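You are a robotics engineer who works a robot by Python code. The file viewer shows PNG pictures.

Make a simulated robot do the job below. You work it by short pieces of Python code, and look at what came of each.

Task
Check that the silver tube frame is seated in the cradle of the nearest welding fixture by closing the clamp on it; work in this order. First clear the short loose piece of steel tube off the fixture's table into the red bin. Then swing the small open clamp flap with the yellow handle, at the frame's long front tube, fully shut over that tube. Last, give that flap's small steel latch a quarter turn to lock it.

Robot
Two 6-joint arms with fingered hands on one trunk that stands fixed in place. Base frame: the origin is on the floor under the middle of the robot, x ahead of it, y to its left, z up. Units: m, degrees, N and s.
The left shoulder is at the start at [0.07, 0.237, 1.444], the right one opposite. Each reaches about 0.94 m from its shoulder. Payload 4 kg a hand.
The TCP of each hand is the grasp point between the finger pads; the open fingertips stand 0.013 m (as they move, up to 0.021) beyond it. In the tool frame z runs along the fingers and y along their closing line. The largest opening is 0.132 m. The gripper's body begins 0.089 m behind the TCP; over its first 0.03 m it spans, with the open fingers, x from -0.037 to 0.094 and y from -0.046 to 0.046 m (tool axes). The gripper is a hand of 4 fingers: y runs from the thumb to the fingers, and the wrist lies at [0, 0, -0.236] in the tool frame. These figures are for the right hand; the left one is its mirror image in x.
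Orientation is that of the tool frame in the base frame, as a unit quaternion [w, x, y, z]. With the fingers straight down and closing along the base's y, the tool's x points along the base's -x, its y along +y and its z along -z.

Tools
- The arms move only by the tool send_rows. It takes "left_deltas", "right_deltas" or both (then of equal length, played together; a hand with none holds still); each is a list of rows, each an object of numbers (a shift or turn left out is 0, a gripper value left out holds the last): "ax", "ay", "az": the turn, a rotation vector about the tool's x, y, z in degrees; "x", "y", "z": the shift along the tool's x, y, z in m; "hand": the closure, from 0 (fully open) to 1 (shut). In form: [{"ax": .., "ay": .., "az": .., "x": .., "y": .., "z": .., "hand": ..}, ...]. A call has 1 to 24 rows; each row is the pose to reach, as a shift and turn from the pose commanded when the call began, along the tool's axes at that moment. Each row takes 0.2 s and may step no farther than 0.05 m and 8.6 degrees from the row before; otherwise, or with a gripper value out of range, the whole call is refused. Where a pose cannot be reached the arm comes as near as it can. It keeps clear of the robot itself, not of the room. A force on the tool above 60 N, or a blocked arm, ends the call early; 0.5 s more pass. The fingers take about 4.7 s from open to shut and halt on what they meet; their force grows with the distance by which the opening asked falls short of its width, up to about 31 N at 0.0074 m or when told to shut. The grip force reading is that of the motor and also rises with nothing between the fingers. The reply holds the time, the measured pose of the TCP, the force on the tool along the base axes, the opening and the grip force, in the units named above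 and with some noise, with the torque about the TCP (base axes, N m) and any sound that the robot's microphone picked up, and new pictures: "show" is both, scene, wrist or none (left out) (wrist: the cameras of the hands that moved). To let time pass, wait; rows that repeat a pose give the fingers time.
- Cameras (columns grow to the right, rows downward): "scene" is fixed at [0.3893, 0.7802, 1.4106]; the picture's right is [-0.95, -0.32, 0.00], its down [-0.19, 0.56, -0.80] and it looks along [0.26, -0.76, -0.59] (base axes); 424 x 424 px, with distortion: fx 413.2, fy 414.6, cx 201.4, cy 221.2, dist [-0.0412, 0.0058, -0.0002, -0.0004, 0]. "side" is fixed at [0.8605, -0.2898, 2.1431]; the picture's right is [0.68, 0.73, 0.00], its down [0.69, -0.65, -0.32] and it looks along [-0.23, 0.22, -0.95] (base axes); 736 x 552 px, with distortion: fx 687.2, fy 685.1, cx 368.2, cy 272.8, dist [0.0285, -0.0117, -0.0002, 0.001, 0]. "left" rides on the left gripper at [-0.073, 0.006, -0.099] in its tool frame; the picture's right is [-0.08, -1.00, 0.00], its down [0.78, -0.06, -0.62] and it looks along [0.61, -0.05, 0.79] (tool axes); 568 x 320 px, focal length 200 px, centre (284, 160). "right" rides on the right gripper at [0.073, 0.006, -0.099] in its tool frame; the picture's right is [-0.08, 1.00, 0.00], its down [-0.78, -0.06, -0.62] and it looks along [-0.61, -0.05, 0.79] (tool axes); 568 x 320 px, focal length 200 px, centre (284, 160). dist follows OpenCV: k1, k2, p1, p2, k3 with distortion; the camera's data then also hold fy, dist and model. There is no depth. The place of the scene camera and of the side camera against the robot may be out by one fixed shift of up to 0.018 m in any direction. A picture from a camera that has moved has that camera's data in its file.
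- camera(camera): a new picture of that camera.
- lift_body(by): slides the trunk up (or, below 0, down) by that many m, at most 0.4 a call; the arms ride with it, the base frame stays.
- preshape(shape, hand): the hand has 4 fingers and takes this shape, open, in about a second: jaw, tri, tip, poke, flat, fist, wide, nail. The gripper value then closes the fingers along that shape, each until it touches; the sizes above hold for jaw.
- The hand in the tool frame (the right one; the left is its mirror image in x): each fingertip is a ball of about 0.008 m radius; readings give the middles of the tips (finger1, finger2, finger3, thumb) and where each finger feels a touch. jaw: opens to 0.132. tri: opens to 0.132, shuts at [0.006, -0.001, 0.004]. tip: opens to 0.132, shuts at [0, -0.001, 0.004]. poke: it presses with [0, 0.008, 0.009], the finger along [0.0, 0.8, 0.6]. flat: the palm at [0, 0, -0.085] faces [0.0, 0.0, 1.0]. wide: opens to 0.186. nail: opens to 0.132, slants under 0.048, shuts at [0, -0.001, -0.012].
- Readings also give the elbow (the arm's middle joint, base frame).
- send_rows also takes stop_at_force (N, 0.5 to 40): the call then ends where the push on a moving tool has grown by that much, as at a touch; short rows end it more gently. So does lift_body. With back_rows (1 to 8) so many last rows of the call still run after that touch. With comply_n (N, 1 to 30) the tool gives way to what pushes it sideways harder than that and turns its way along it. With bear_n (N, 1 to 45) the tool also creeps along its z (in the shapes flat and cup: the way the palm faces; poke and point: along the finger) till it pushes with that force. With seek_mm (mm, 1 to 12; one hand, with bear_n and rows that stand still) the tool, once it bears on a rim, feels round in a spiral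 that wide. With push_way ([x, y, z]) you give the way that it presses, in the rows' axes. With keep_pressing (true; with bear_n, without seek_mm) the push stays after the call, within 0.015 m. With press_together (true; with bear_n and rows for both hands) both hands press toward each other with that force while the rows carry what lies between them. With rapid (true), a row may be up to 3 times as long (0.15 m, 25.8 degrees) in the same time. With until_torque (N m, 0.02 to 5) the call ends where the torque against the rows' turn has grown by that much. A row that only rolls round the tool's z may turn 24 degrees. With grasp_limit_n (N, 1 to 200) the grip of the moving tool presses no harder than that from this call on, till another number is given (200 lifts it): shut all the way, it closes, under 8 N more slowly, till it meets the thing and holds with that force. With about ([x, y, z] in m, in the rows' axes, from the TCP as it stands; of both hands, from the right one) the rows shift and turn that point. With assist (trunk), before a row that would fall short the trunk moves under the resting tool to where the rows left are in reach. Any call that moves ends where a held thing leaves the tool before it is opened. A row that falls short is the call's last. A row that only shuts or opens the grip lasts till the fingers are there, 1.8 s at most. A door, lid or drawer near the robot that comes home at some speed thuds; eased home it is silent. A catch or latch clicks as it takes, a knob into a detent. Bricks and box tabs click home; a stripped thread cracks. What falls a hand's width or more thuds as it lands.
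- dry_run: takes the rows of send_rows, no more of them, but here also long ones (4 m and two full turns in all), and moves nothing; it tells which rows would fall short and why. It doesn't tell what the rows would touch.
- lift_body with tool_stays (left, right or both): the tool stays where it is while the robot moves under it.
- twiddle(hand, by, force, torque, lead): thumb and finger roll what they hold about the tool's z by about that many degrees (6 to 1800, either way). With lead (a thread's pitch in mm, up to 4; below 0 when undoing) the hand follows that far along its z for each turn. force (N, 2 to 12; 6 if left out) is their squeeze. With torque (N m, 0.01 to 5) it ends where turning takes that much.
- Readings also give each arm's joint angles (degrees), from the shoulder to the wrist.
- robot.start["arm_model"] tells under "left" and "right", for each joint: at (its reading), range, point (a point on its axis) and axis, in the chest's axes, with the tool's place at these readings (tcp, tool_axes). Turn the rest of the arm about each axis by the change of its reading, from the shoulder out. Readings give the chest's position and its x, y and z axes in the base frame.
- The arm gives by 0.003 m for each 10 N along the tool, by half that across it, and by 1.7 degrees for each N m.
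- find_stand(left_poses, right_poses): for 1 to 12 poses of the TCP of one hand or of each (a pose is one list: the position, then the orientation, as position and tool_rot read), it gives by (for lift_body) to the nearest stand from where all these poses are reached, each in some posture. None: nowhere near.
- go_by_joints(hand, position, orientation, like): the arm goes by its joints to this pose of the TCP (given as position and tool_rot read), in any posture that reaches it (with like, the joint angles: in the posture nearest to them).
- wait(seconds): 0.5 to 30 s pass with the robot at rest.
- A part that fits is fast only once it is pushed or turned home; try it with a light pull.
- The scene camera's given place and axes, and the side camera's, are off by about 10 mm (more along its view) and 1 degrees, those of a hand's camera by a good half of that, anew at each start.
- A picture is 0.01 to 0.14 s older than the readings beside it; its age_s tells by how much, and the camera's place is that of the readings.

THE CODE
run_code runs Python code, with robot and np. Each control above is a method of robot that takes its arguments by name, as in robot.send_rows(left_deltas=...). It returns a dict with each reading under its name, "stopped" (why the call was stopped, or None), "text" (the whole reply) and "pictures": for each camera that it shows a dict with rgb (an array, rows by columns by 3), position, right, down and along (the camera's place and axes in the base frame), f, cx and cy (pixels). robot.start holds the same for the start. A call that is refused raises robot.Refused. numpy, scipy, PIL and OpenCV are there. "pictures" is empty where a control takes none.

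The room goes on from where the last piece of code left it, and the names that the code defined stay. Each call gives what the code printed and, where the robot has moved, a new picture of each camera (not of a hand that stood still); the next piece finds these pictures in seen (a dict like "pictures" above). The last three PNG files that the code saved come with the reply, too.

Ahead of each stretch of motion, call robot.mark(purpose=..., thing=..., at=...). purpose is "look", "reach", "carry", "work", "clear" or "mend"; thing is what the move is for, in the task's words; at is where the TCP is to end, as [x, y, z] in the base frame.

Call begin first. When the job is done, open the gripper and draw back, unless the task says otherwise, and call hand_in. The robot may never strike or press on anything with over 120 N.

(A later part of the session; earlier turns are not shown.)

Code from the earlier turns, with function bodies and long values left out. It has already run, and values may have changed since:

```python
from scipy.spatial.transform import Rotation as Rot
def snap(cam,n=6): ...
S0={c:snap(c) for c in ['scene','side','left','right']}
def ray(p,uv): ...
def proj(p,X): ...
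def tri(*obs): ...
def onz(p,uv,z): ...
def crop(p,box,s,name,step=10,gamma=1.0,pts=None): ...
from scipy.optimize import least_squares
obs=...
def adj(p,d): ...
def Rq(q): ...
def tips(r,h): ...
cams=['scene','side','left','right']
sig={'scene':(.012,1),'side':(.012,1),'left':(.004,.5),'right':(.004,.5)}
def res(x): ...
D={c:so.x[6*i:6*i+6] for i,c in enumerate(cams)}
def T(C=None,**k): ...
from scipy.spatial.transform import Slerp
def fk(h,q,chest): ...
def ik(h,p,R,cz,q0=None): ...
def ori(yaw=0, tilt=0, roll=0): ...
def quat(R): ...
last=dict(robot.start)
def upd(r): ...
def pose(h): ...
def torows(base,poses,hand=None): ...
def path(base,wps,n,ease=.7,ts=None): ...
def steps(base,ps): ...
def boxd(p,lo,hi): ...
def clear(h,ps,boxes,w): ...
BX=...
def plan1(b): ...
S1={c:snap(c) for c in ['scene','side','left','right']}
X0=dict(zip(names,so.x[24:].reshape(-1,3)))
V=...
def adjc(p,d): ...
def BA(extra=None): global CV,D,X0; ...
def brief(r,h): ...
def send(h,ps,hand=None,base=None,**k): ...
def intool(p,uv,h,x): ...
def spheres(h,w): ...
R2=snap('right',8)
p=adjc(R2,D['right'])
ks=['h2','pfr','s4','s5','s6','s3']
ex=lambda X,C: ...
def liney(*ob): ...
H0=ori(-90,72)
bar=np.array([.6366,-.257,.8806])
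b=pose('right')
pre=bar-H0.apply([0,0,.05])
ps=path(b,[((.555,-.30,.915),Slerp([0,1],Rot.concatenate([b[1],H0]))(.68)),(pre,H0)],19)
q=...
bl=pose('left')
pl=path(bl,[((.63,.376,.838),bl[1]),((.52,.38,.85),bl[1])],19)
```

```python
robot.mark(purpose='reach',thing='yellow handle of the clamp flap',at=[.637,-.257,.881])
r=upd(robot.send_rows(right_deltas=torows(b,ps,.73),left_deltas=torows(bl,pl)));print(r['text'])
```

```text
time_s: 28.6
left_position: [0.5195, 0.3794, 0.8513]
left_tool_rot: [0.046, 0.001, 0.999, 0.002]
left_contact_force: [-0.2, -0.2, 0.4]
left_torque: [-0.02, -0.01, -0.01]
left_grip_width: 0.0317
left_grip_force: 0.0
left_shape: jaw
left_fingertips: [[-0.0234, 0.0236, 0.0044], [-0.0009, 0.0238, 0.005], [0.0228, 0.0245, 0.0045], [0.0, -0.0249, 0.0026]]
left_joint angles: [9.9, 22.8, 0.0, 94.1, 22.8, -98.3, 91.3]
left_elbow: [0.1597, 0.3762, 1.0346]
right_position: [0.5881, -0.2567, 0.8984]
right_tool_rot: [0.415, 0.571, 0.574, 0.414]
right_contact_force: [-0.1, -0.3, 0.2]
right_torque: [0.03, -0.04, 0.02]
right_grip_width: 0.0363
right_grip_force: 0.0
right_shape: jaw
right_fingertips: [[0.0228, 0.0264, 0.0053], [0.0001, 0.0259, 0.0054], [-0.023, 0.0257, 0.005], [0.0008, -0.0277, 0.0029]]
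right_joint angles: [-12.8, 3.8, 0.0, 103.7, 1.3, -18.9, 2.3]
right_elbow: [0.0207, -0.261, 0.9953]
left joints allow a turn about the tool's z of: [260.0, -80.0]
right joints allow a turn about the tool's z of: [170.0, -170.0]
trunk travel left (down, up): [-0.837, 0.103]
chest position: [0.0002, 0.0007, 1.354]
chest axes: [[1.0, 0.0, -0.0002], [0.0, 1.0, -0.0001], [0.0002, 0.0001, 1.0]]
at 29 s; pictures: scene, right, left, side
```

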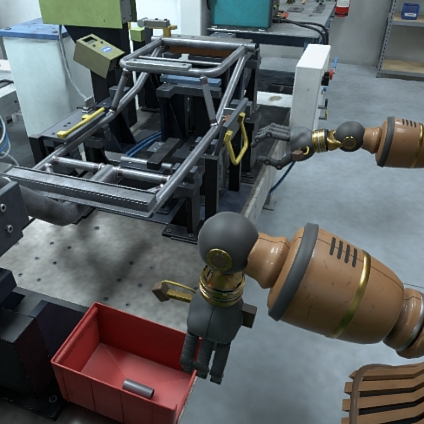

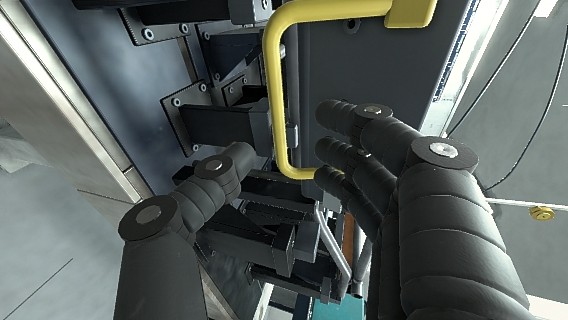

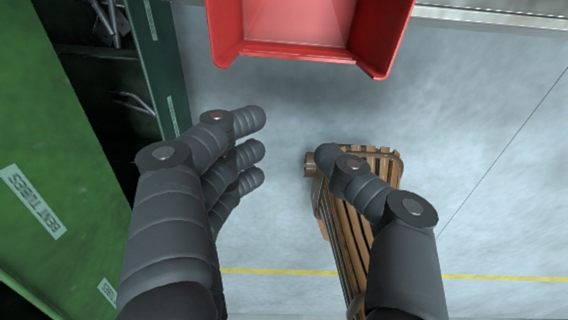

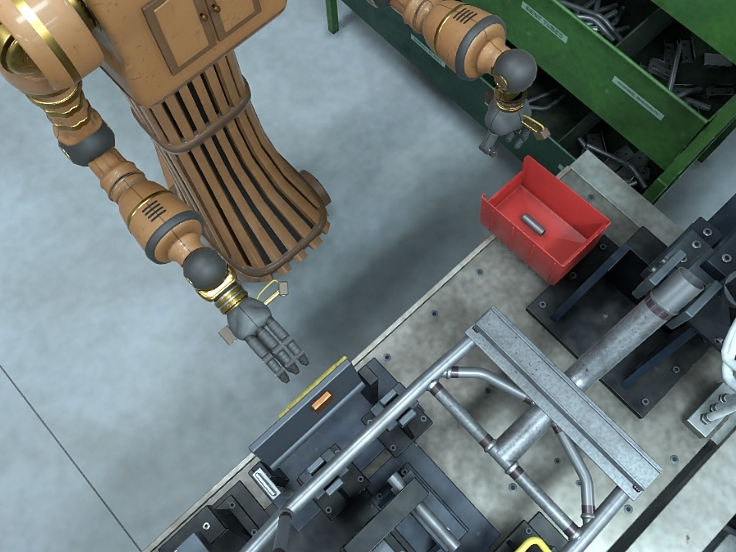

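```python
R3=snap('right',8);V['r3']=('right',R3);p=adjc(R3,D['right'])
ks=['pfr','s4','s5','s6','s3','rfr','rfl','lfl'];print(dict(zip(ks,proj(p,[X0[k] for k in ks]).round(1).tolist())))
crop(R3,(110,0,240,190),6,'a.png',gamma=.6,pts=proj(p,[X0[k] for k in ks]))
crop(R3,(240,0,380,200),6,'b.png',gamma=.55,pts=proj(p,[X0[k] for k in ks]+[[.695,y,.887] for y in(-.22,-.26,-.3,-.38)]+[[.6366,y,.8806] for y in(-.21,-.25,-.3)]))
crop(S0['left'],(520,55,568,120),16,'c.png',gamma=.7,step=5)
```

```text
{'pfr': [165.9, 212.6], 's4': [146.2, 33.8], 's5': [174.7, 101.7], 's6': [214.9, 128.9], 's3': [182.2, 28.0], 'rfr': [312.6, 213.0], 'rfl': [312.8, 203.9], 'lfl': [322.8, 202.9]}
at 29 s; pictures: a.png, b.png, c.png
```

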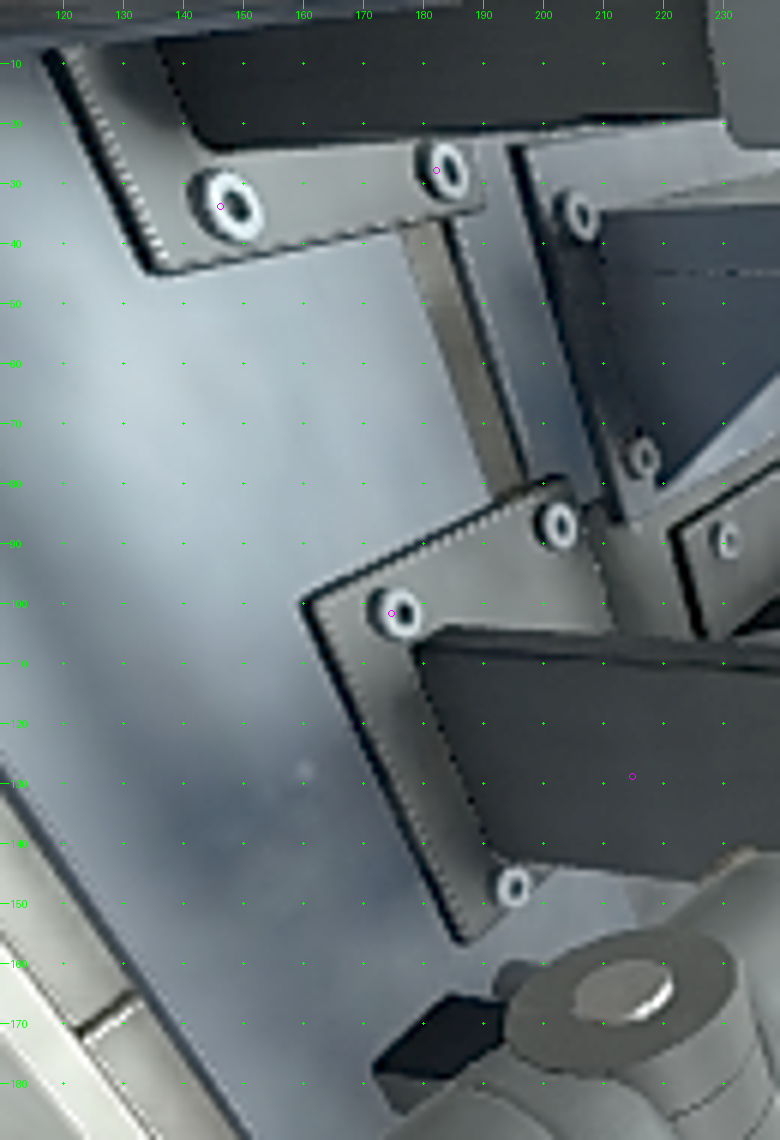

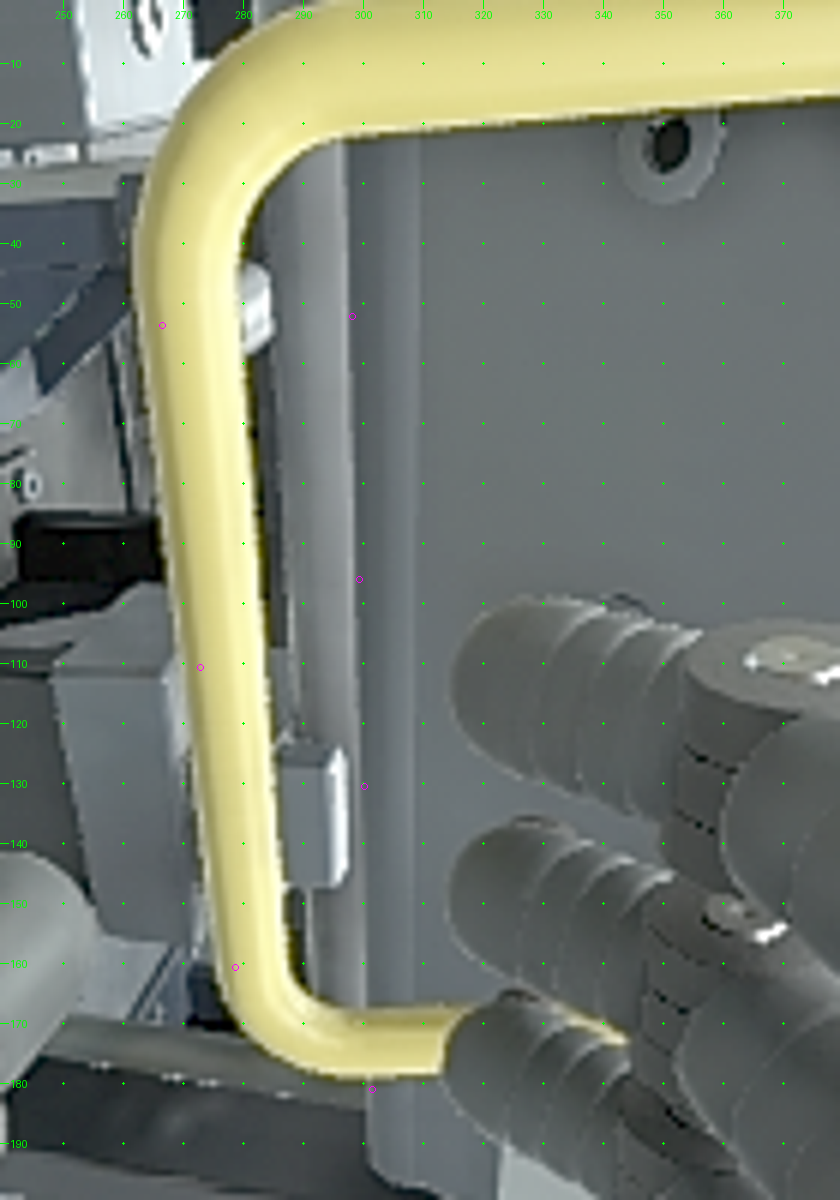

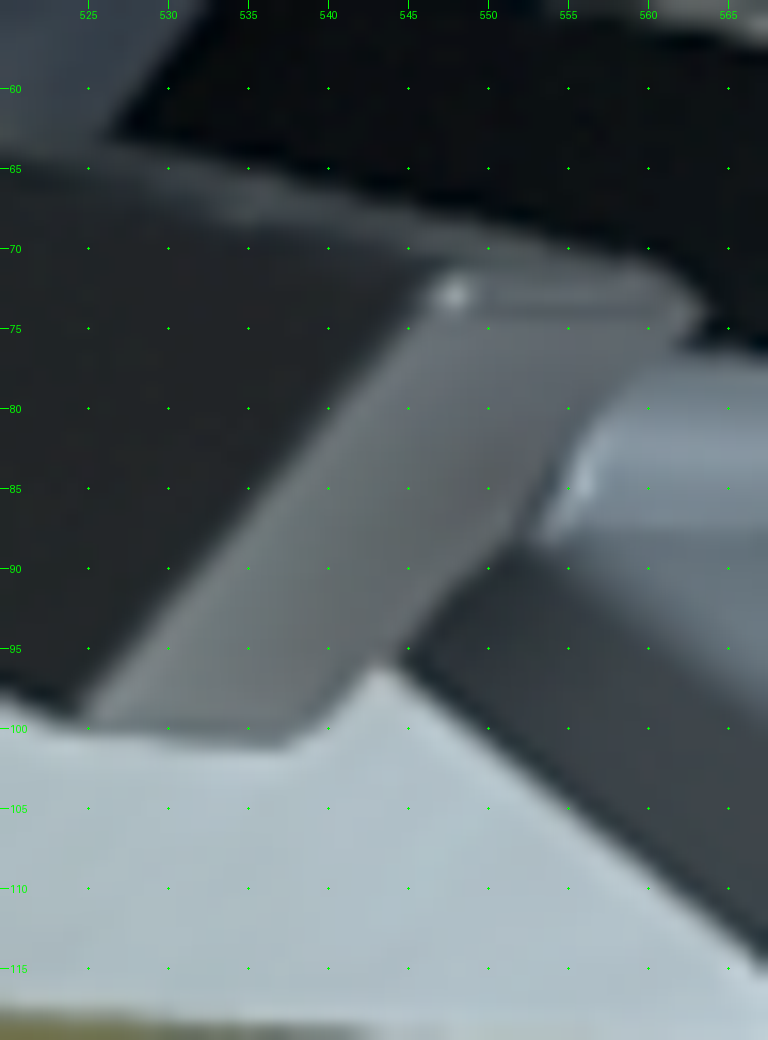

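```python
for k,uv in dict(s4=(148.7,33.3),s5=(176.8,101.5),s3=(184.3,28)).items(): obs[k]['r3']=uv
obs['s7']=dict(side=(360,478.5),r3=(203,87))
obs['s8']=dict(right=(293.8,129.5),r1=(300.2,186.2),r2=(295.8,149.3),r3=(195.6,147.3))
obs['fs']=dict(right=(374,171.9),r3=(351.2,23.3))
BA(ex)
print('bar',liney(('right',(370,133.9)),('r2',(379,176.2)),('left',(535,123.5)),('scene',(240.5,155)),('r3',(276,100))))
sil=[('r3',(298.8,90)),('r2',(330,210.3)),('right',(330,164.5)),('left',(565,76.7)),('side',(320,429.5))]
def lines(sil):
    L=[]
    for v,uv in sil:
        o,d=ray(CV[v],uv);n=np.array([d[2],-d[0]]);n/=np.linalg.norm(n);L.append((n,n@o[[0,2]]))
    return L
g=S1['side']['rgb'].astype(float).mean(2);print([(v,round(g[v,320])) for v in range(414,436)])
sil[-1]=('side',(320,428));L=lines(sil)
s=least_squares(lambda x:[abs(n@x[:2]-c)-x[2] for n,c in L],[.694,.892,.008]);print(s.x.round(4),s.fun.round(4))
print('pin',liney(('r2',(292,216.3)),('r3',(306.5,90))))
def onx(p,uv,x):
    o,v=ray(p,uv);return (o+v*(x-o[0])/v[0]).round(4)
print('legs',onx(CV['r3'],(305,173.5),.64),onx(CV['r3'],(305,9),.64))
crop(R3,(280,170,350,250),12,'a.png',gamma=.55,step=5,pts=proj(CV['r3'],[X0[k] for k in['rfr','rfl','lfl','lfr']]+[[s.x[0],-.397,s.x[1]]]))
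```

```text
cost 223.0455929042025
scene [-0.0006 -0.0058  0.0128] [ 0.52 -0.54 -0.16]
side [-0.002   0.0084 -0.0045] [-0.3  -0.81 -0.02]
left [-0.0041 -0.0004 -0.0037] [-0.13  0.35  0.37]
right [0.0006 0.0028 0.0039] [0.4  0.6  0.32]
h1 [0.6603 0.2106 0.6524] [0.0015 0.0016 0.0016]
h2 [0.6599 0.0657 0.6524] [0.0013 0.0011 0.0016]
h3 [ 0.6601 -0.0795  0.6524] [0.0013 0.0013 0.0016]
pfl [ 0.6416 -0.1012  0.657 ] [0.0012 0.0013 0.0017]
pfr [ 0.6415 -0.4577  0.6571] [0.0012 0.0014 0.0018]
s1 [ 0.74   -0.1148  0.6716] [0.0015 0.0018 0.0018]
s2 [ 0.8104 -0.1157  0.6715] [0.0015 0.0014 0.0019]
s3 [ 0.8096 -0.2043  0.6714] [0.0014 0.0011 0.0019]
s4 [ 0.7399 -0.2039  0.6715] [0.0013 0.0011 0.0018]
s5 [ 0.7394 -0.296   0.672 ] [0.0013 0.0011 0.0018]
s6 [ 0.8097 -0.3838  0.6714] [0.0016 0.0012 0.0019]
tfl [ 0.6784 -0.1545  0.9055] [0.0011 0.0015 0.0018]
trl [ 0.7119 -0.155   0.9041] [0.0012 0.0016 0.0018]
trr [ 0.7123 -0.1733  0.905 ] [0.0012 0.0016 0.0018]
tfr [ 0.6782 -0.1733  0.9046] [0.0012 0.0016 0.0018]
tubeA [0.7003 0.1008 0.6623] [0.0014 0.0013 0.0015]
tubeB [0.6996 0.16   0.6623] [0.0015 0.0014 0.0015]
lfr [ 0.6887 -0.4269  0.9196] [0.0015 0.0015 0.0017]
lfl [ 0.6884 -0.4097  0.92  ] [0.0015 0.0015 0.0017]
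lrl [ 0.7438 -0.4099  0.9194] [0.0016 0.0015 0.002 ]
finF [ 0.6951 -0.4176  0.9436] [0.0016 0.0015 0.0017]
finR [ 0.7424 -0.4184  0.9437] [0.0016 0.0015 0.0016]
rfr [ 0.6778 -0.4228  0.908 ] [0.0015 0.0015 0.0018]
rfl [ 0.6788 -0.4042  0.9076] [0.0015 0.0015 0.0018]
ftr [ 0.6719 -0.3967  0.9925] [0.0016 0.0016 0.0015]
pad1 [ 0.6708 -0.3693  0.9207] [0.0031 0.0016 0.0028]
pad2 [ 0.667  -0.3693  0.9413] [0.0028 0.0016 0.0023]
s7 [ 0.8099 -0.2959  0.6715] [0.0016 0.0012 0.0022]
s8 [ 0.7394 -0.3837  0.6726] [0.0019 0.0012 0.0025]
fs [ 0.6828 -0.2023  0.9277] [0.0022 0.0013 0.002 ]
bar (array([0.638 , 0.8813]), array([ 0.0006,  0.0012, -0.0002, -0.0009, -0.0009]))
[(414, 72), (415, 72), (416, 72), (417, 68), (418, 62), (419, 102), (420, 168), (421, 178), (422, 150), (423, 125), (424, 104), (425, 83), (426, 69), (427, 67), (428, 90), (429, 97), (430, 94), (431, 95), (432, 96), (433, 96), (434, 96), (435, 96)]
[0.6966 0.8934 0.0095] [ 0.0002 -0.0004  0.0002 -0.0001  0.0001]
pin (array([0.6902, 0.8928]), array([-0., -0.]))
legs [ 0.64  -0.318  0.902] [ 0.64   -0.1908  0.903 ]
at 29 s; pictures: a.png
```

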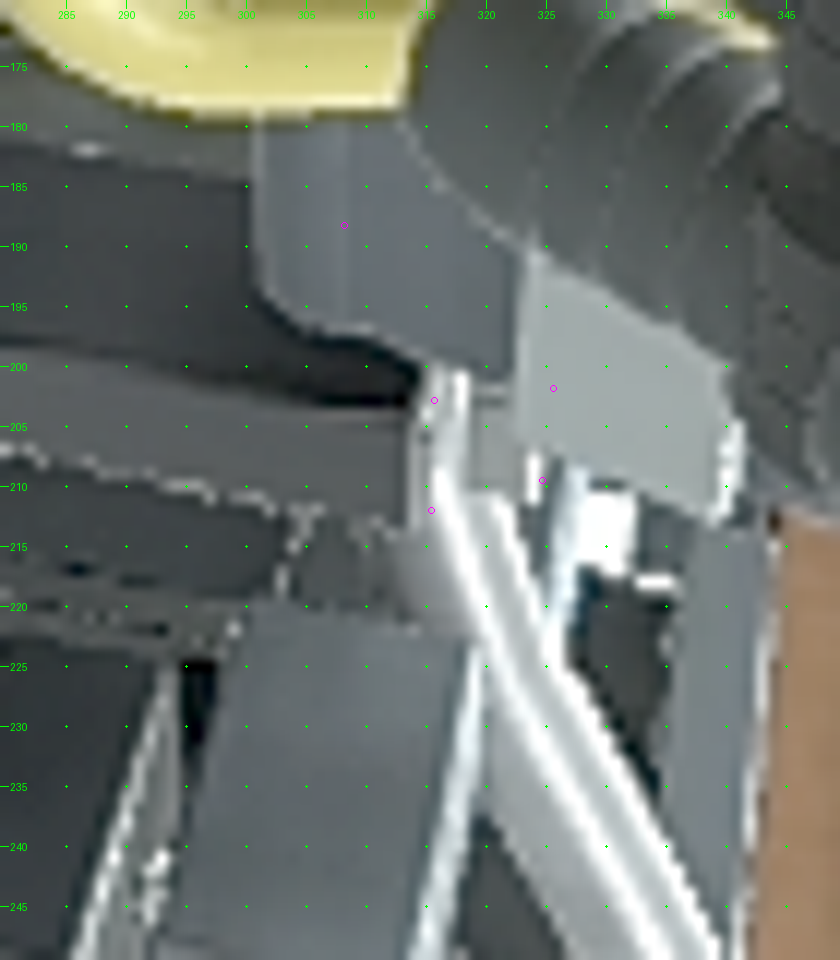

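```python
del obs['fs'];BA(ex)
bb=liney(('right',(370,133.9)),('r2',(379,176.2)),('left',(535,123.5)),('scene',(240.5,155)),('r3',(276,100)));print('bar',bb)
sil[-1]=('side',(320,427.6));L=lines(sil)
s=least_squares(lambda x:[abs(n@x[:2]-c)-x[2] for n,c in L],[.694,.892,.008]);print(s.x.round(4),s.fun.round(4))
print('legs',onx(CV['r3'],(305,173.5),.643),onx(CV['r3'],(305,9),.643))
print('top front',T(CV,side=(248.3,447),right=(294,205),r2=(299,293)))
hg=np.array([s.x[0],-.256,s.x[1]]);bar=np.array([bb[0][0],-.256,bb[0][1]])
def arc(th): return hg+Rot.from_euler('y',th,degrees=True).apply(bar-hg)
q=last['right_joint angles']
for th in range(0,111,15):
    R_=ori(-90,72-th*.69);q,e,el=ik('right',arc(th),R_,1.354,q);print(th,arc(th).round(4),q,e)
```

```text
cost 16.253675987915294
scene [ 0.0003 -0.0039  0.0124] [ 0.59 -0.59 -0.03]
side [-0.0034  0.0035 -0.0036] [-0.49 -0.74 -0.01]
left [-0.0042 -0.0002 -0.0031] [-0.04  0.28  0.44]
right [0.0017 0.0002 0.0028] [0.06 0.51 0.29]
h1 [0.6607 0.2109 0.6518] [0.0015 0.0016 0.0015]
h2 [0.66   0.0661 0.6518] [0.0013 0.0011 0.0016]
h3 [ 0.6601 -0.0789  0.6519] [0.0013 0.0013 0.0016]
pfl [ 0.6415 -0.1007  0.6565] [0.0012 0.0013 0.0017]
pfr [ 0.6414 -0.4575  0.6566] [0.0012 0.0013 0.0017]
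s1 [ 0.7398 -0.114   0.6719] [0.0015 0.0018 0.0017]
s2 [ 0.8105 -0.1153  0.6717] [0.0015 0.0014 0.0019]
s3 [ 0.8098 -0.2038  0.6718] [0.0014 0.0011 0.0018]
s4 [ 0.7401 -0.2032  0.6718] [0.0013 0.0011 0.0018]
s5 [ 0.7395 -0.2955  0.6722] [0.0013 0.0011 0.0018]
s6 [ 0.8097 -0.3835  0.6718] [0.0015 0.0012 0.0019]
tfl [ 0.6778 -0.1538  0.9052] [0.0011 0.0015 0.0017]
trl [ 0.7112 -0.1543  0.904 ] [0.0012 0.0016 0.0018]
trr [ 0.7116 -0.1725  0.9048] [0.0012 0.0016 0.0018]
tfr [ 0.6775 -0.1726  0.9044] [0.0012 0.0016 0.0018]
tubeA [0.7005 0.1011 0.6619] [0.0014 0.0013 0.0014]
tubeB [0.6999 0.1603 0.6618] [0.0014 0.0014 0.0014]
lfr [ 0.6878 -0.4262  0.9194] [0.0015 0.0015 0.0017]
lfl [ 0.6875 -0.4089  0.9198] [0.0015 0.0015 0.0017]
lrl [ 0.743  -0.4092  0.9195] [0.0016 0.0015 0.0019]
finF [ 0.6941 -0.4168  0.9435] [0.0016 0.0015 0.0016]
finR [ 0.7414 -0.4177  0.9439] [0.0016 0.0015 0.0016]
rfr [ 0.6769 -0.4221  0.9076] [0.0015 0.0015 0.0018]
rfl [ 0.6779 -0.4035  0.9073] [0.0015 0.0015 0.0018]
ftr [ 0.6707 -0.3958  0.9924] [0.0016 0.0016 0.0015]
pad1 [ 0.6695 -0.3684  0.9205] [0.0031 0.0015 0.0027]
pad2 [ 0.6656 -0.3684  0.9412] [0.0028 0.0016 0.0023]
s7 [ 0.8099 -0.2955  0.672 ] [0.0016 0.0012 0.0022]
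s8 [ 0.7394 -0.3834  0.6728] [0.0018 0.0012 0.0024]
bar (array([0.6371, 0.8817]), array([ 0.    ,  0.0004,  0.0004, -0.0009,  0.0003]))
[0.6946 0.8964 0.011 ] [-0.     -0.      0.      0.0002 -0.0002]
legs [ 0.643  -0.3187  0.9026] [ 0.643  -0.1888  0.9035]
top front (array([ 0.6604, -0.396 ,  0.9889]), [0.0003, 0.0001, 0.0004])
0 [ 0.6371 -0.256   0.8817] [ -4.7   3.    0.   93.1   2.4 -16.5   0.6] 0.0
15 [ 0.6353 -0.256   0.8971] [ -2.6   3.4   0.  100.2   2.5 -35.9   1. ] 0.0
30 [ 0.6375 -0.256   0.9124] [  2.4   3.6   0.  103.3   2.9 -54.3   1. ] 0.0
45 [ 0.6436 -0.256   0.9267] [  9.6   3.5   0.  102.3   3.2 -70.9   0.8] 0.0
60 [ 0.6531 -0.256   0.9388] [ 18.2   3.2   0.   97.2   3.1 -84.8   0.4] 0.0
75 [ 0.6655 -0.256   0.9481] [ 27.4   2.8   0.   88.1   2.8 -95.3  -0.1] 0.0
90 [ 0.6799 -0.256   0.9539] [  37.2    2.3    0.    74.8    2.1 -102.1   -0.6] 0.0
105 [ 0.6953 -0.256   0.9557] [  48.4    1.9    0.    55.5    1.3 -104.4   -1.1] 0.0
at 29 s; pictures: none, as the robot has not moved
```

```python
Lf=lines([('r3',(308.6,90)),('r2',(330,213.9))]);Lr=lines([('side',(320,418.9)),('left',(560,87.5))])
def f(x):
    c=x[:2];u=np.array([.6655,.9907])-c;u/=np.linalg.norm(u);nn=np.array([u[1],-u[0]]);t=.0057;h=np.sqrt(max(x[2]**2-t*t,1e-9))
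    return [abs(n@c-k)-x[2] for n,k in L]+[n@(c+h*u-t*nn)-k for n,k in Lf]+[n@(c+h*u+t*nn)-k for n,k in Lr]
s=least_squares(f,[.695,.892,.008]);print(s.x.round(4),s.fun.round(4))
hg=np.array([s.x[0],-.255,s.x[1]]);bar[1]=-.255
print('lean',np.degrees(np.arctan2(hg[0]-.6655,.9907-hg[2])))
off=np.array([0,-.001,.0025])
b=pose('right');goal=bar-H0.apply(off);print(goal)
r=send('right',path(b,[(goal,H0)],6,ease=1),hand=.80)
print('bar in tool',pose('right')[1].inv().apply(bar-pose('right')[0]))
```

```text
[0.6938 0.8929 0.009 ] [-0.0016 -0.0013 -0.0009  0.0025  0.0022 -0.0013 -0.003  -0.0026 -0.0027]
lean 16.122937039272355
[ 0.63503138 -0.255       0.8834236 ]
stopped: None
time_s: 30.2
right_position: [0.6342, -0.2556, 0.8829]
right_tool_rot: [0.414, 0.571, 0.571, 0.419]
right_contact_force: [0.2, -0.3, 0.8]
right_torque: [-0.01, 0.0, 0.02]
right_grip_width: 0.0254
right_grip_force: 0.0
right_shape: jaw
right_fingertips: [[0.0224, 0.0205, 0.0049], [0.0006, 0.0207, 0.0047], [-0.0231, 0.0208, 0.0048], [0.0002, -0.0227, 0.0025]]
right_joint angles: [-5.1, 3.1, 0.0, 93.8, 3.4, -16.5, 0.0]
right joints allow a turn about the tool's z of: [170.0, -170.0]
chest position: [0.0003, 0.0007, 1.354]
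bar in tool [ 0.00058104 -0.00025936  0.00313131]
at 30 s; pictures: scene, right, side
```

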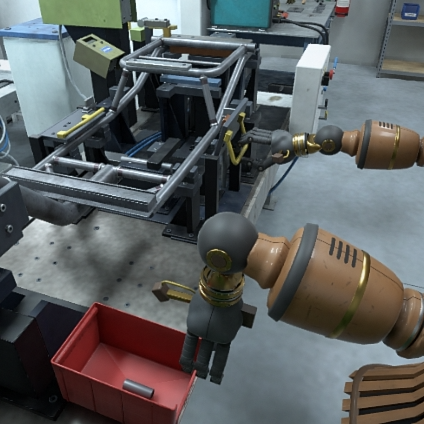

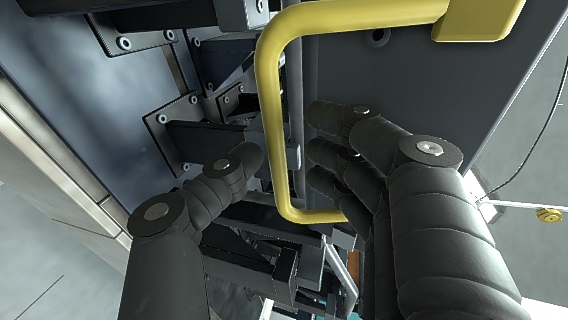

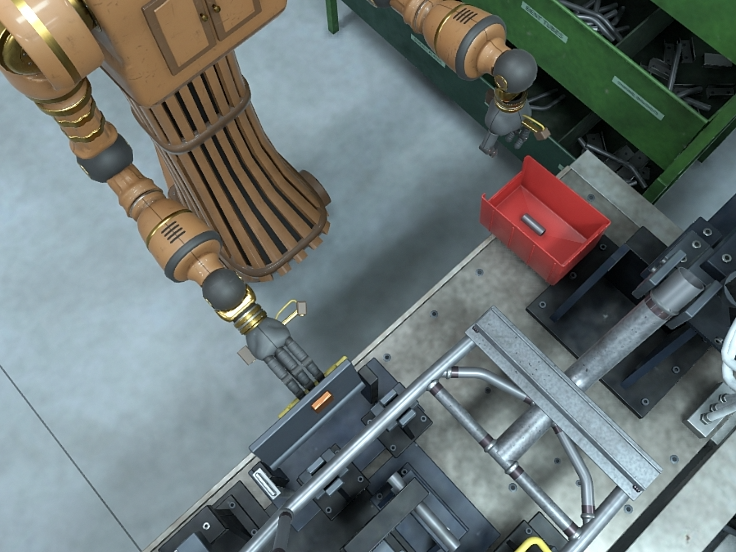

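```python
R4=snap('right',8);V['r4']=('right',R4);p=adjc(R4,D['right'])
ks=['s4','s5','s3','s7','s8'];print(dict(zip(ks,proj(p,[X0[k] for k in ks]).round(1).tolist())))
crop(R4,(105,20,225,190),6,'a.png',gamma=.6,pts=proj(p,[X0[k] for k in ks]))
crop(R4,(230,60,370,260),6,'b.png',gamma=.55,pts=proj(p,[[.695,y,.893] for y in(-.24,-.26,-.3,-.38)]+[[bar[0],y,bar[2]] for y in(-.22,-.255,-.3)]+list(tips(last,'right'))))
g=R4['rgb'].astype(float).mean(2);print([(u,round(g[66:75,u].mean())) for u in range(250,325)])
print(liney(('r3',(308.6,90)),('r2',(330,213.9))))
```

```text
{'s4': [126.4, 42.6], 's5': [163.2, 117.9], 's3': [170.8, 34.5], 's7': [194.5, 98.9], 's8': [187.2, 166.0]}
[(250, 56), (251, 55), (252, 52), (253, 46), (254, 98), (255, 91), (256, 76), (257, 76), (258, 77), (259, 93), (260, 107), (261, 118), (262, 123), (263, 129), (264, 135), (265, 140), (266, 145), (267, 148), (268, 153), (269, 164), (270, 177), (271, 179), (272, 174), (273, 170), (274, 174), (275, 182), (276, 191), (277, 194), (278, 113), (279, 77), (280, 75), (281, 23), (282, 18), (283, 16), (284, 14), (285, 36), (286, 52), (287, 45), (288, 52), (289, 56), (290, 59), (291, 66), (292, 74), (293, 81), (294, 86), (295, 90), (296, 92), (297, 94), (298, 97), (299, 101), (300, 112), (301, 149), (302, 53), (303, 29), (304, 34), (305, 35), (306, 37), (307, 39), (308, 39), (309, 41), (310, 47), (311, 51), (312, 53), (313, 56), (314, 58), (315, 61), (316, 66), (317, 66), (318, 47), (319, 49), (320, 50), (321, 50), (322, 51), (323, 51), (324, 51)]
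(array([0.6817, 0.8977]), array([-0., -0.]))
at 30 s; pictures: a.png, b.png
```

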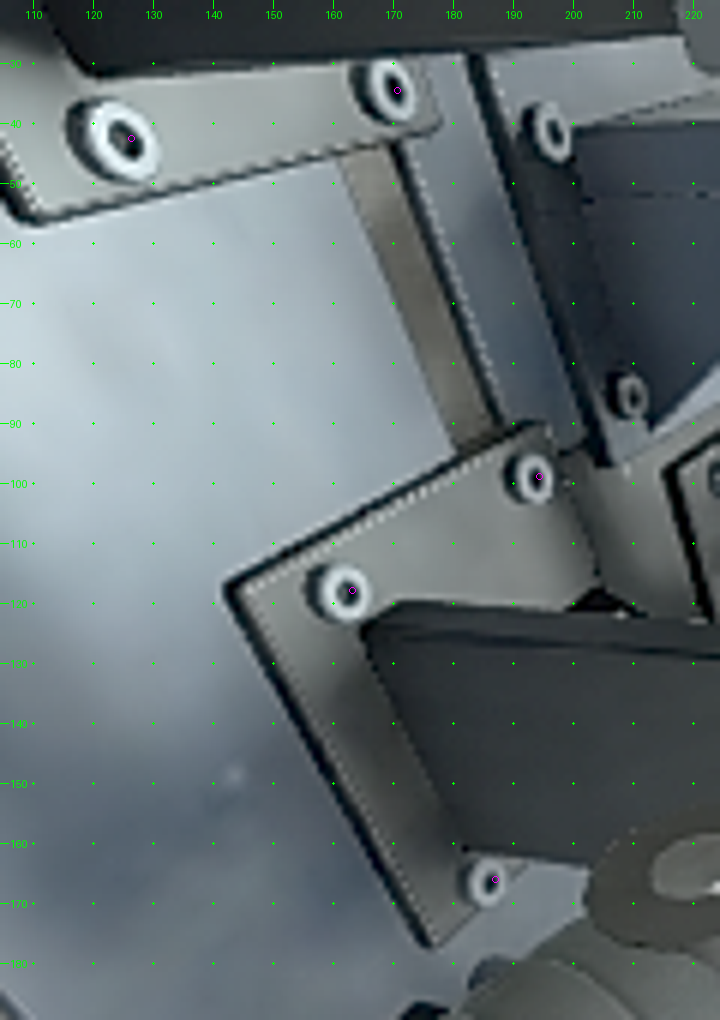

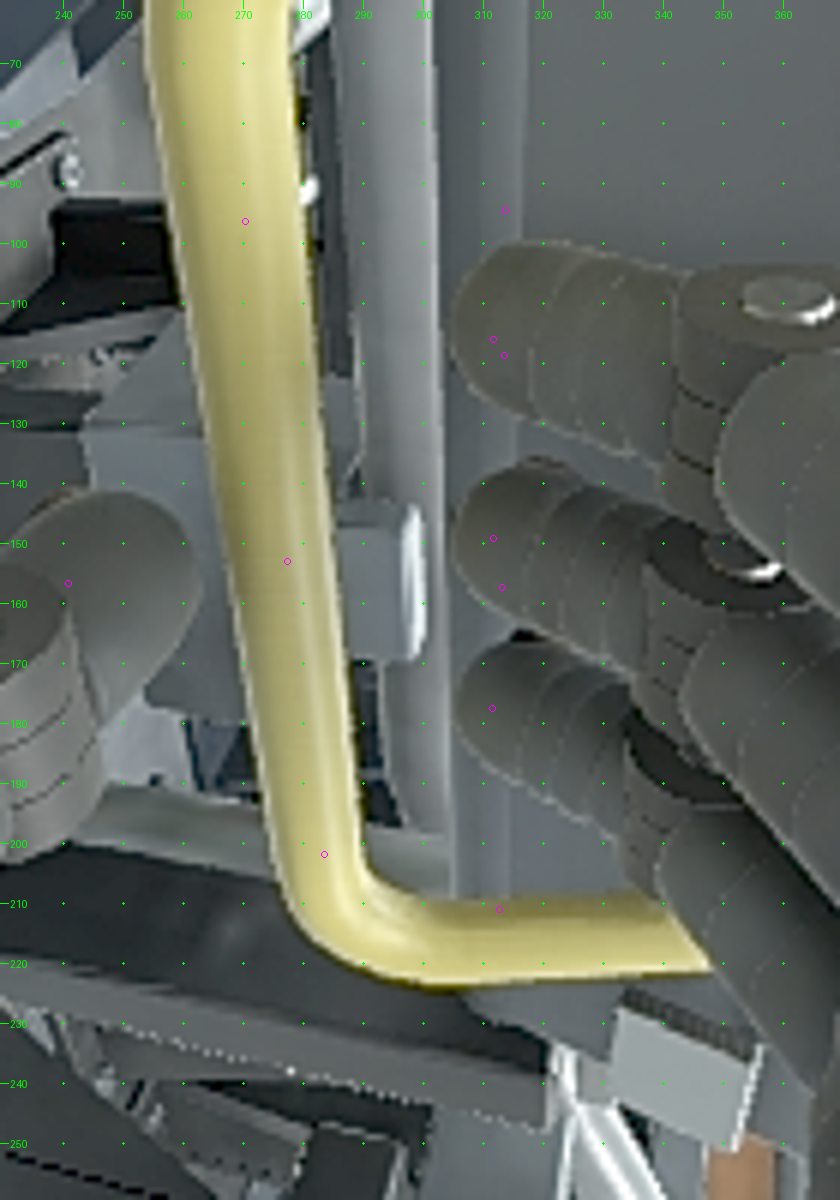

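```python
hg=np.array([.6946,-.255,.895])
r=upd(robot.send_rows(right_deltas=[dict(hand=1.0)],grasp_limit_n=25));brief(r,'right')
```

```text
stopped: None
time_s: 32.3
right_position: [0.6341, -0.2556, 0.8825]
right_tool_rot: [0.414, 0.572, 0.572, 0.418]
right_contact_force: [1.1, -1.5, -1.2]
right_mean force: [0.23, -0.02, -0.12]
right_torque: [-0.02, 0.0, -0.02]
right_grip_width: 0.0087
right_grip_force: 25.0
right_shape: jaw
right_fingertips: [[0.0225, 0.0066, 0.0034], [0.0007, 0.0068, 0.0052], [-0.0225, 0.0067, 0.0052], [-0.0007, -0.0156, 0.0029]]
right_touch: [[0.0232, 0.0012, 0.0043], [0.0002, 0.0013, 0.005], [-0.0238, 0.0025, 0.0046], [0.0004, -0.0088, 0.0044]]
right_joint angles: [-5.2, 3.1, 0.0, 93.9, 3.4, -16.6, 0.0]
right joints allow a turn about the tool's z of: [170.0, -170.0]
chest position: [0.0008, 0.0004, 1.354]
at 32 s; pictures: scene, right, side
```

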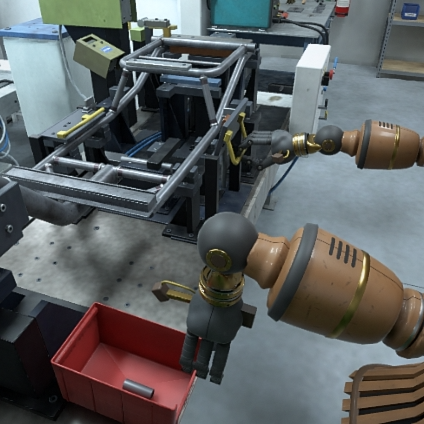

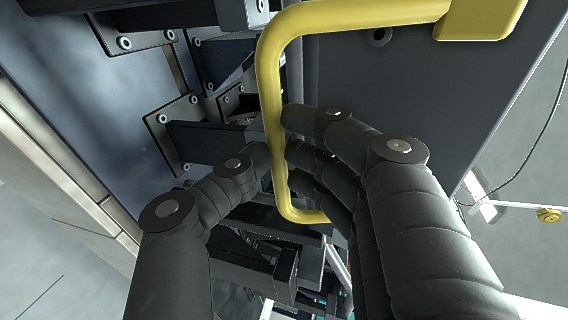

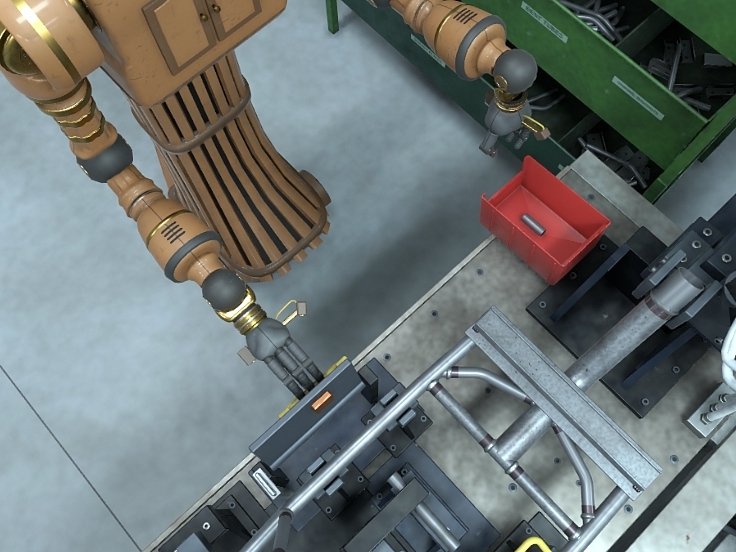

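```python
for k,uv in dict(s4=(125.3,42.7),s5=(162.6,118.2),s3=(170.2,34.5),s7=(194,99),s8=(186.5,166.5)).items(): obs[k]['r4']=uv
def tp(pos,q,t): return np.array(pos)+Rq(q).apply(np.array(t))
TP=[('r4',tp([0.6342,-0.2556,0.8829],[0.414,0.571,0.571,0.419],[[0.023,0.0207,0.0049],[0.0,0.0207,0.0048],[-0.023,0.0207,0.0048],[0.0,-0.0227,0.0025]]),[(319.2,115),(317.7,149.5),(317,178),(250.2,154)]),
('l2',tp([0.7014,0.1305,0.6773],[0.021,0.706,0.708,0.02],[[-0.023,0.027,0.005],[0,0.027,0.005],[0.023,0.027,0.005],[0,-0.0285,0.0028]]),[(245,118.5),(246.5,151),(247.8,177.5),(333,156)]),
('scene',tips(robot.start,'left'),[(139.7,183),(151.3,185),(164.2,187.7),(184.5,147)])]
def ex(X,C):
    r=[(X['tubeA'][2]-.661)/.002]
    for v,P_,uv in TP: r+=list(((proj(C[v],P_)-np.array(uv))/(1.5 if v!='scene' else 1.2)).ravel())
    return r
sig['left']=sig['right']=(.005,.6)
def BA(extra=None,sp=.001,sr=.25,show=None):
    global D,CV,X0
    names=list(obs);vs=[v for v in V if V[v][0] in('left','right')];nv=24+6*len(vs)
    def mk(x):
        C={}
        for v,(c,p) in V.items():
            d=x[6*cams.index(c):][:6].copy()
            if v in vs: C[v+'_']=adjc(p,d);d=d+x[24+6*vs.index(v):][:6]
            C[v]=adjc(p,d)
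        return C
    def res(x):
        r=[];C=mk(x)
        for i,c in enumerate(cams):
            d=x[6*i:6*i+6];r+=list(d[:3]/sig[c][0])+list(np.degrees(d[3:])/sig[c][1])
        for i,v in enumerate(vs):
            d=x[24+6*i:][:6];r+=list(d[:3]/sp)+list(np.degrees(d[3:])/sr)
        X=dict(zip(names,x[nv:].reshape(-1,3)))
        for v in V:
            ns=[n for n in names if v in obs[n]]
            if ns: r+=list(((proj(C[v],[X[n] for n in ns])-np.array([obs[n][v] for n in ns]))/.5).ravel())
        r+=[(X['h1'][2]-X[k][2])/.0005 for k in('h2','h3')]+[(X['pfl'][2]-X['pfr'][2])/.0005,(X['tubeA'][2]-X['tubeB'][2])/.0005]+[(X['s1'][2]-X['s%d'%k][2])/.001 for k in range(2,7)]
        if extra: r+=extra(X,C)
        return np.array(r)
    x0=np.r_[np.zeros(nv),np.concatenate([tri(*[(V[c][1],uv) for c,uv in obs[n].items()])[0] for n in names])]
    s=least_squares(res,x0,loss='soft_l1',f_scale=2,x_scale=.001);print('cost',s.cost)
    D={c:s.x[6*i:6*i+6] for i,c in enumerate(cams)};CV=mk(s.x);X0=dict(zip(names,s.x[nv:].reshape(-1,3)))
    for c in cams: print(c,D[c][:3].round(4),np.degrees(D[c][3:]).round(2))
    for n in show or names: print(n,X0[n].round(4))
TP=[(v+'_' if v!='scene' else v,a,b_) for v,a,b_ in TP]
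BA(ex,show=['h2','tubeA','tfl','trl','lfr','lfl','lrl','finF','finR','rfr','rfl','ftr'])
print('bar',liney(('right',(370,133.9)),('r2',(379,176.2)),('left',(535,123.5)),('scene',(240.5,155)),('r3',(276,100)),('r4',(265.8,70))))
L=lines(sil+[('r4',(301.7,70))])
s=least_squares(lambda x:[abs(n@x[:2]-c)-x[2] for n,c in L],[.694,.892,.008]);print(s.x.round(4),s.fun.round(4))
print('seam',liney(('r3',(308.6,90)),('r2',(330,213.9)),('r4',(317.5,70))))
print('top front',T(CV,side=(248.3,447),right=(294,205),r2=(299,293)))
off=np.array([0,-.004,.0046]);print('bar by touch',pose('right')[0]+pose('right')[1].apply(off))
```

```text
cost 21.78274355955714
scene [ 0.006  -0.0047  0.0133] [ 0.52 -0.87  0.07]
side [-0.0075  0.0077 -0.0054] [-0.41 -0.62 -0.07]
left [-0.0058 -0.0028 -0.0027] [-0.06  0.45  0.59]
right [-0.0023  0.0004  0.0052] [0.12 0.69 0.29]
h2 [0.6608 0.0646 0.6496]
tubeA [0.7015 0.0996 0.6601]
tfl [ 0.6783 -0.1565  0.9031]
trl [ 0.7121 -0.157   0.9019]
lfr [ 0.6888 -0.4294  0.9172]
lfl [ 0.6884 -0.4121  0.9176]
lrl [ 0.744  -0.4123  0.9173]
finF [ 0.695  -0.4201  0.9413]
finR [ 0.7425 -0.4209  0.9415]
rfr [ 0.6779 -0.4253  0.9055]
rfl [ 0.6789 -0.4067  0.9052]
ftr [ 0.6716 -0.3993  0.9902]
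bar (array([0.6377, 0.8787]), array([ 0.0008,  0.0014, -0.0005, -0.0008, -0.0004, -0.0009]))
[0.6968 0.8904 0.0091] [-0.0002 -0.0005  0.0003  0.0001 -0.0001  0.0003]
seam (array([0.6852, 0.8938]), array([-0.0002,  0.    ,  0.0001]))
top front (array([ 0.6613, -0.3994,  0.9868]), [0.0004, 0.0002, 0.0005])
bar by touch [ 0.63724373 -0.25556566  0.87727738]
at 32 s; pictures: none, as the robot has not moved
```

```python
b=pose('right');bar=b[0]+b[1].apply(off);hg=np.array([.6958,bar[1],.8903]);RH=b[1]
def fpose(th,k=.68):
    R_=Rot.from_euler('y',th*k,degrees=True)*RH
    return arc(th)-R_.apply(off),R_
robot.mark(purpose='work',thing='clamp flap with the yellow handle',at=[float(v) for v in fpose(105)[0].round(3)])
ps=[fpose(t) for t in [2,5,9,14,19,24,29,34,39,44,49,53]]
r=send('right',ps,base=b,stop_at_force=25);cmd=ps[-1];print(cmd[0].round(4))
```

```text
stopped: None
time_s: 35.4
right_position: [0.6516, -0.2566, 0.9371]
right_tool_rot: [0.219, 0.674, 0.67, 0.221]
right_contact_force: [0.6, -1.4, 0.2]
right_torque: [0.03, 0.08, 0.0]
right_grip_width: 0.0081
right_grip_force: 25.0
right_shape: jaw
right_fingertips: [[0.0235, 0.0076, 0.0043], [0.0003, 0.0084, 0.0057], [-0.0227, 0.0095, 0.0052], [0.0001, -0.0139, 0.002]]
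right_touch: [[0.0222, 0.0034, 0.0052], [0.0002, 0.0029, 0.005], [-0.023, 0.0027, 0.0044], [-0.0001, -0.0076, 0.0031]]
right_joint angles: [14.2, 3.4, 0.0, 100.4, 3.3, -78.3, 1.0]
right joints allow a turn about the tool's z of: [170.0, -170.0]
chest position: [0.0004, 0.0006, 1.354]
[ 0.6507 -0.2556  0.9353]
at 35 s; pictures: scene, right, side
```

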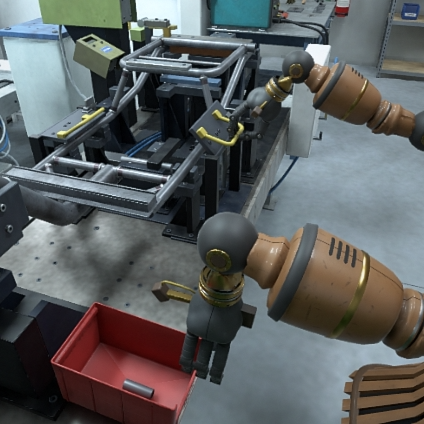

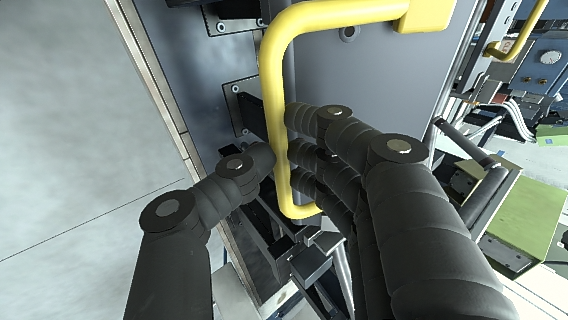

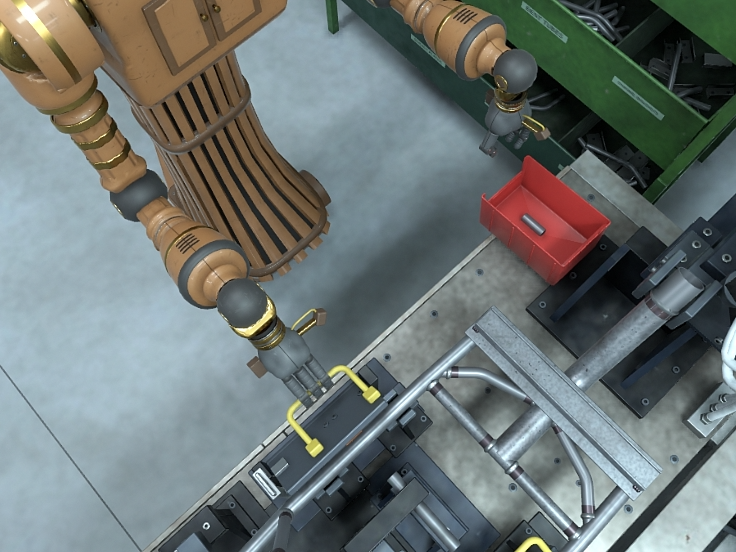

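```python
ths=[56,60,65,70,75,80,85,89,92.5,95.5,98,100,101.5,103,104.3,105.5,106.7,108]
ps=[fpose(t) for t in ths]
r=send('right',ps,base=cmd,stop_at_force=8);cmd=ps[-1];print(cmd[0].round(4))
```

```text
stopped: stopped in row 16 (right hand): the force on the tool changed by as much as was asked; the commanded pose now lies on the row's line, as far along as the tool got
time_s: 39.1
right_position: [0.6988, -0.2544, 0.963]
right_tool_rot: [0.013, 0.708, 0.706, 0.012]
right_contact_force: [-2.8, -0.7, 9.1]
right_torque: [-0.01, 0.03, 0.02]
right_grip_width: 0.006
right_grip_force: 13.0
right_shape: jaw
right_fingertips: [[0.0231, 0.0017, 0.0026], [-0.0001, 0.0027, 0.0026], [-0.0231, 0.0027, 0.0031], [0.0008, -0.0098, 0.001]]
right_touch: [[0.0224, 0.0003, 0.0107], -, [-0.0256, 0.0, 0.0117], [0.0004, -0.007, 0.008]]
right_joint angles: [47.7, 1.9, 0.0, 58.0, 1.5, -103.9, -0.9]
right joints allow a turn about the tool's z of: [170.0, -170.0]
chest position: [-0.0001, 0.0007, 1.3531]
heard: thud
stopped in row 16 (right hand): the force on the tool changed by as much as was asked; the commanded pose now lies on the row's line, as far along as the tool got
[ 0.7056 -0.2556  0.9545]
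at 39 s; pictures: scene, right, side
```

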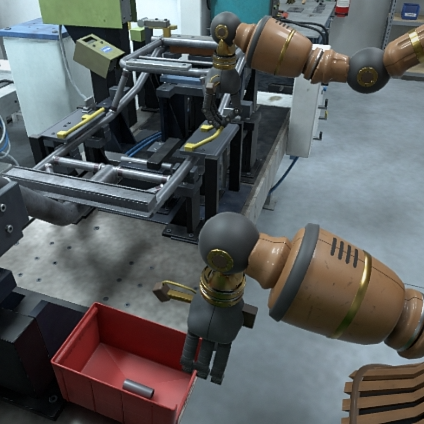

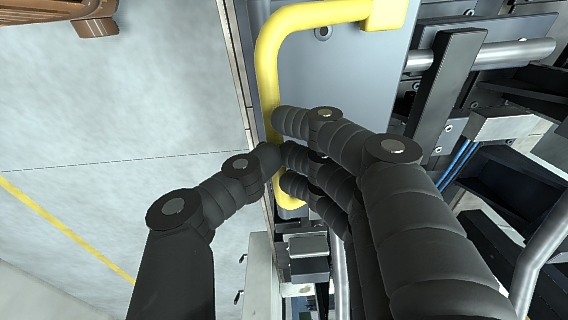

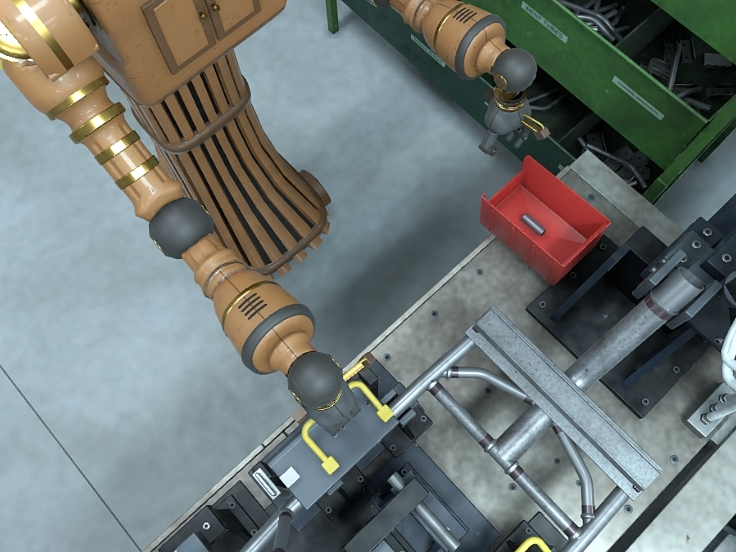

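```python
S5={c:snap(c,8) for c in ['scene','side','right']}
def rot(P_,th): return np.array([hg[0],0,hg[2]])+Rot.from_euler('y',th,degrees=True).apply(np.array(P_)-[hg[0],0,hg[2]])
cor=np.array([[.6613,-.3994,.9868],[.6613,-.1805,.9868]])
pts=np.concatenate([rot(cor,t) for t in(95,100,105,110)])
crop(S5['scene'],(165,95,255,175),12,'a.png',gamma=.6,step=5,pts=proj(CV['scene'],pts))
crop(S5['side'],(240,430,350,545),9,'b.png',gamma=.7,pts=proj(CV['side'],pts))
crop(S5['right'],(220,0,480,300),4,'c.png',gamma=.7,step=20,pts=proj(adjc(S5['right'],D['right']),[rot([.6613,-.22,.9868],t) for t in(95,100,105,110)]))
```

```text
at 39 s; pictures: a.png, b.png, c.png
```

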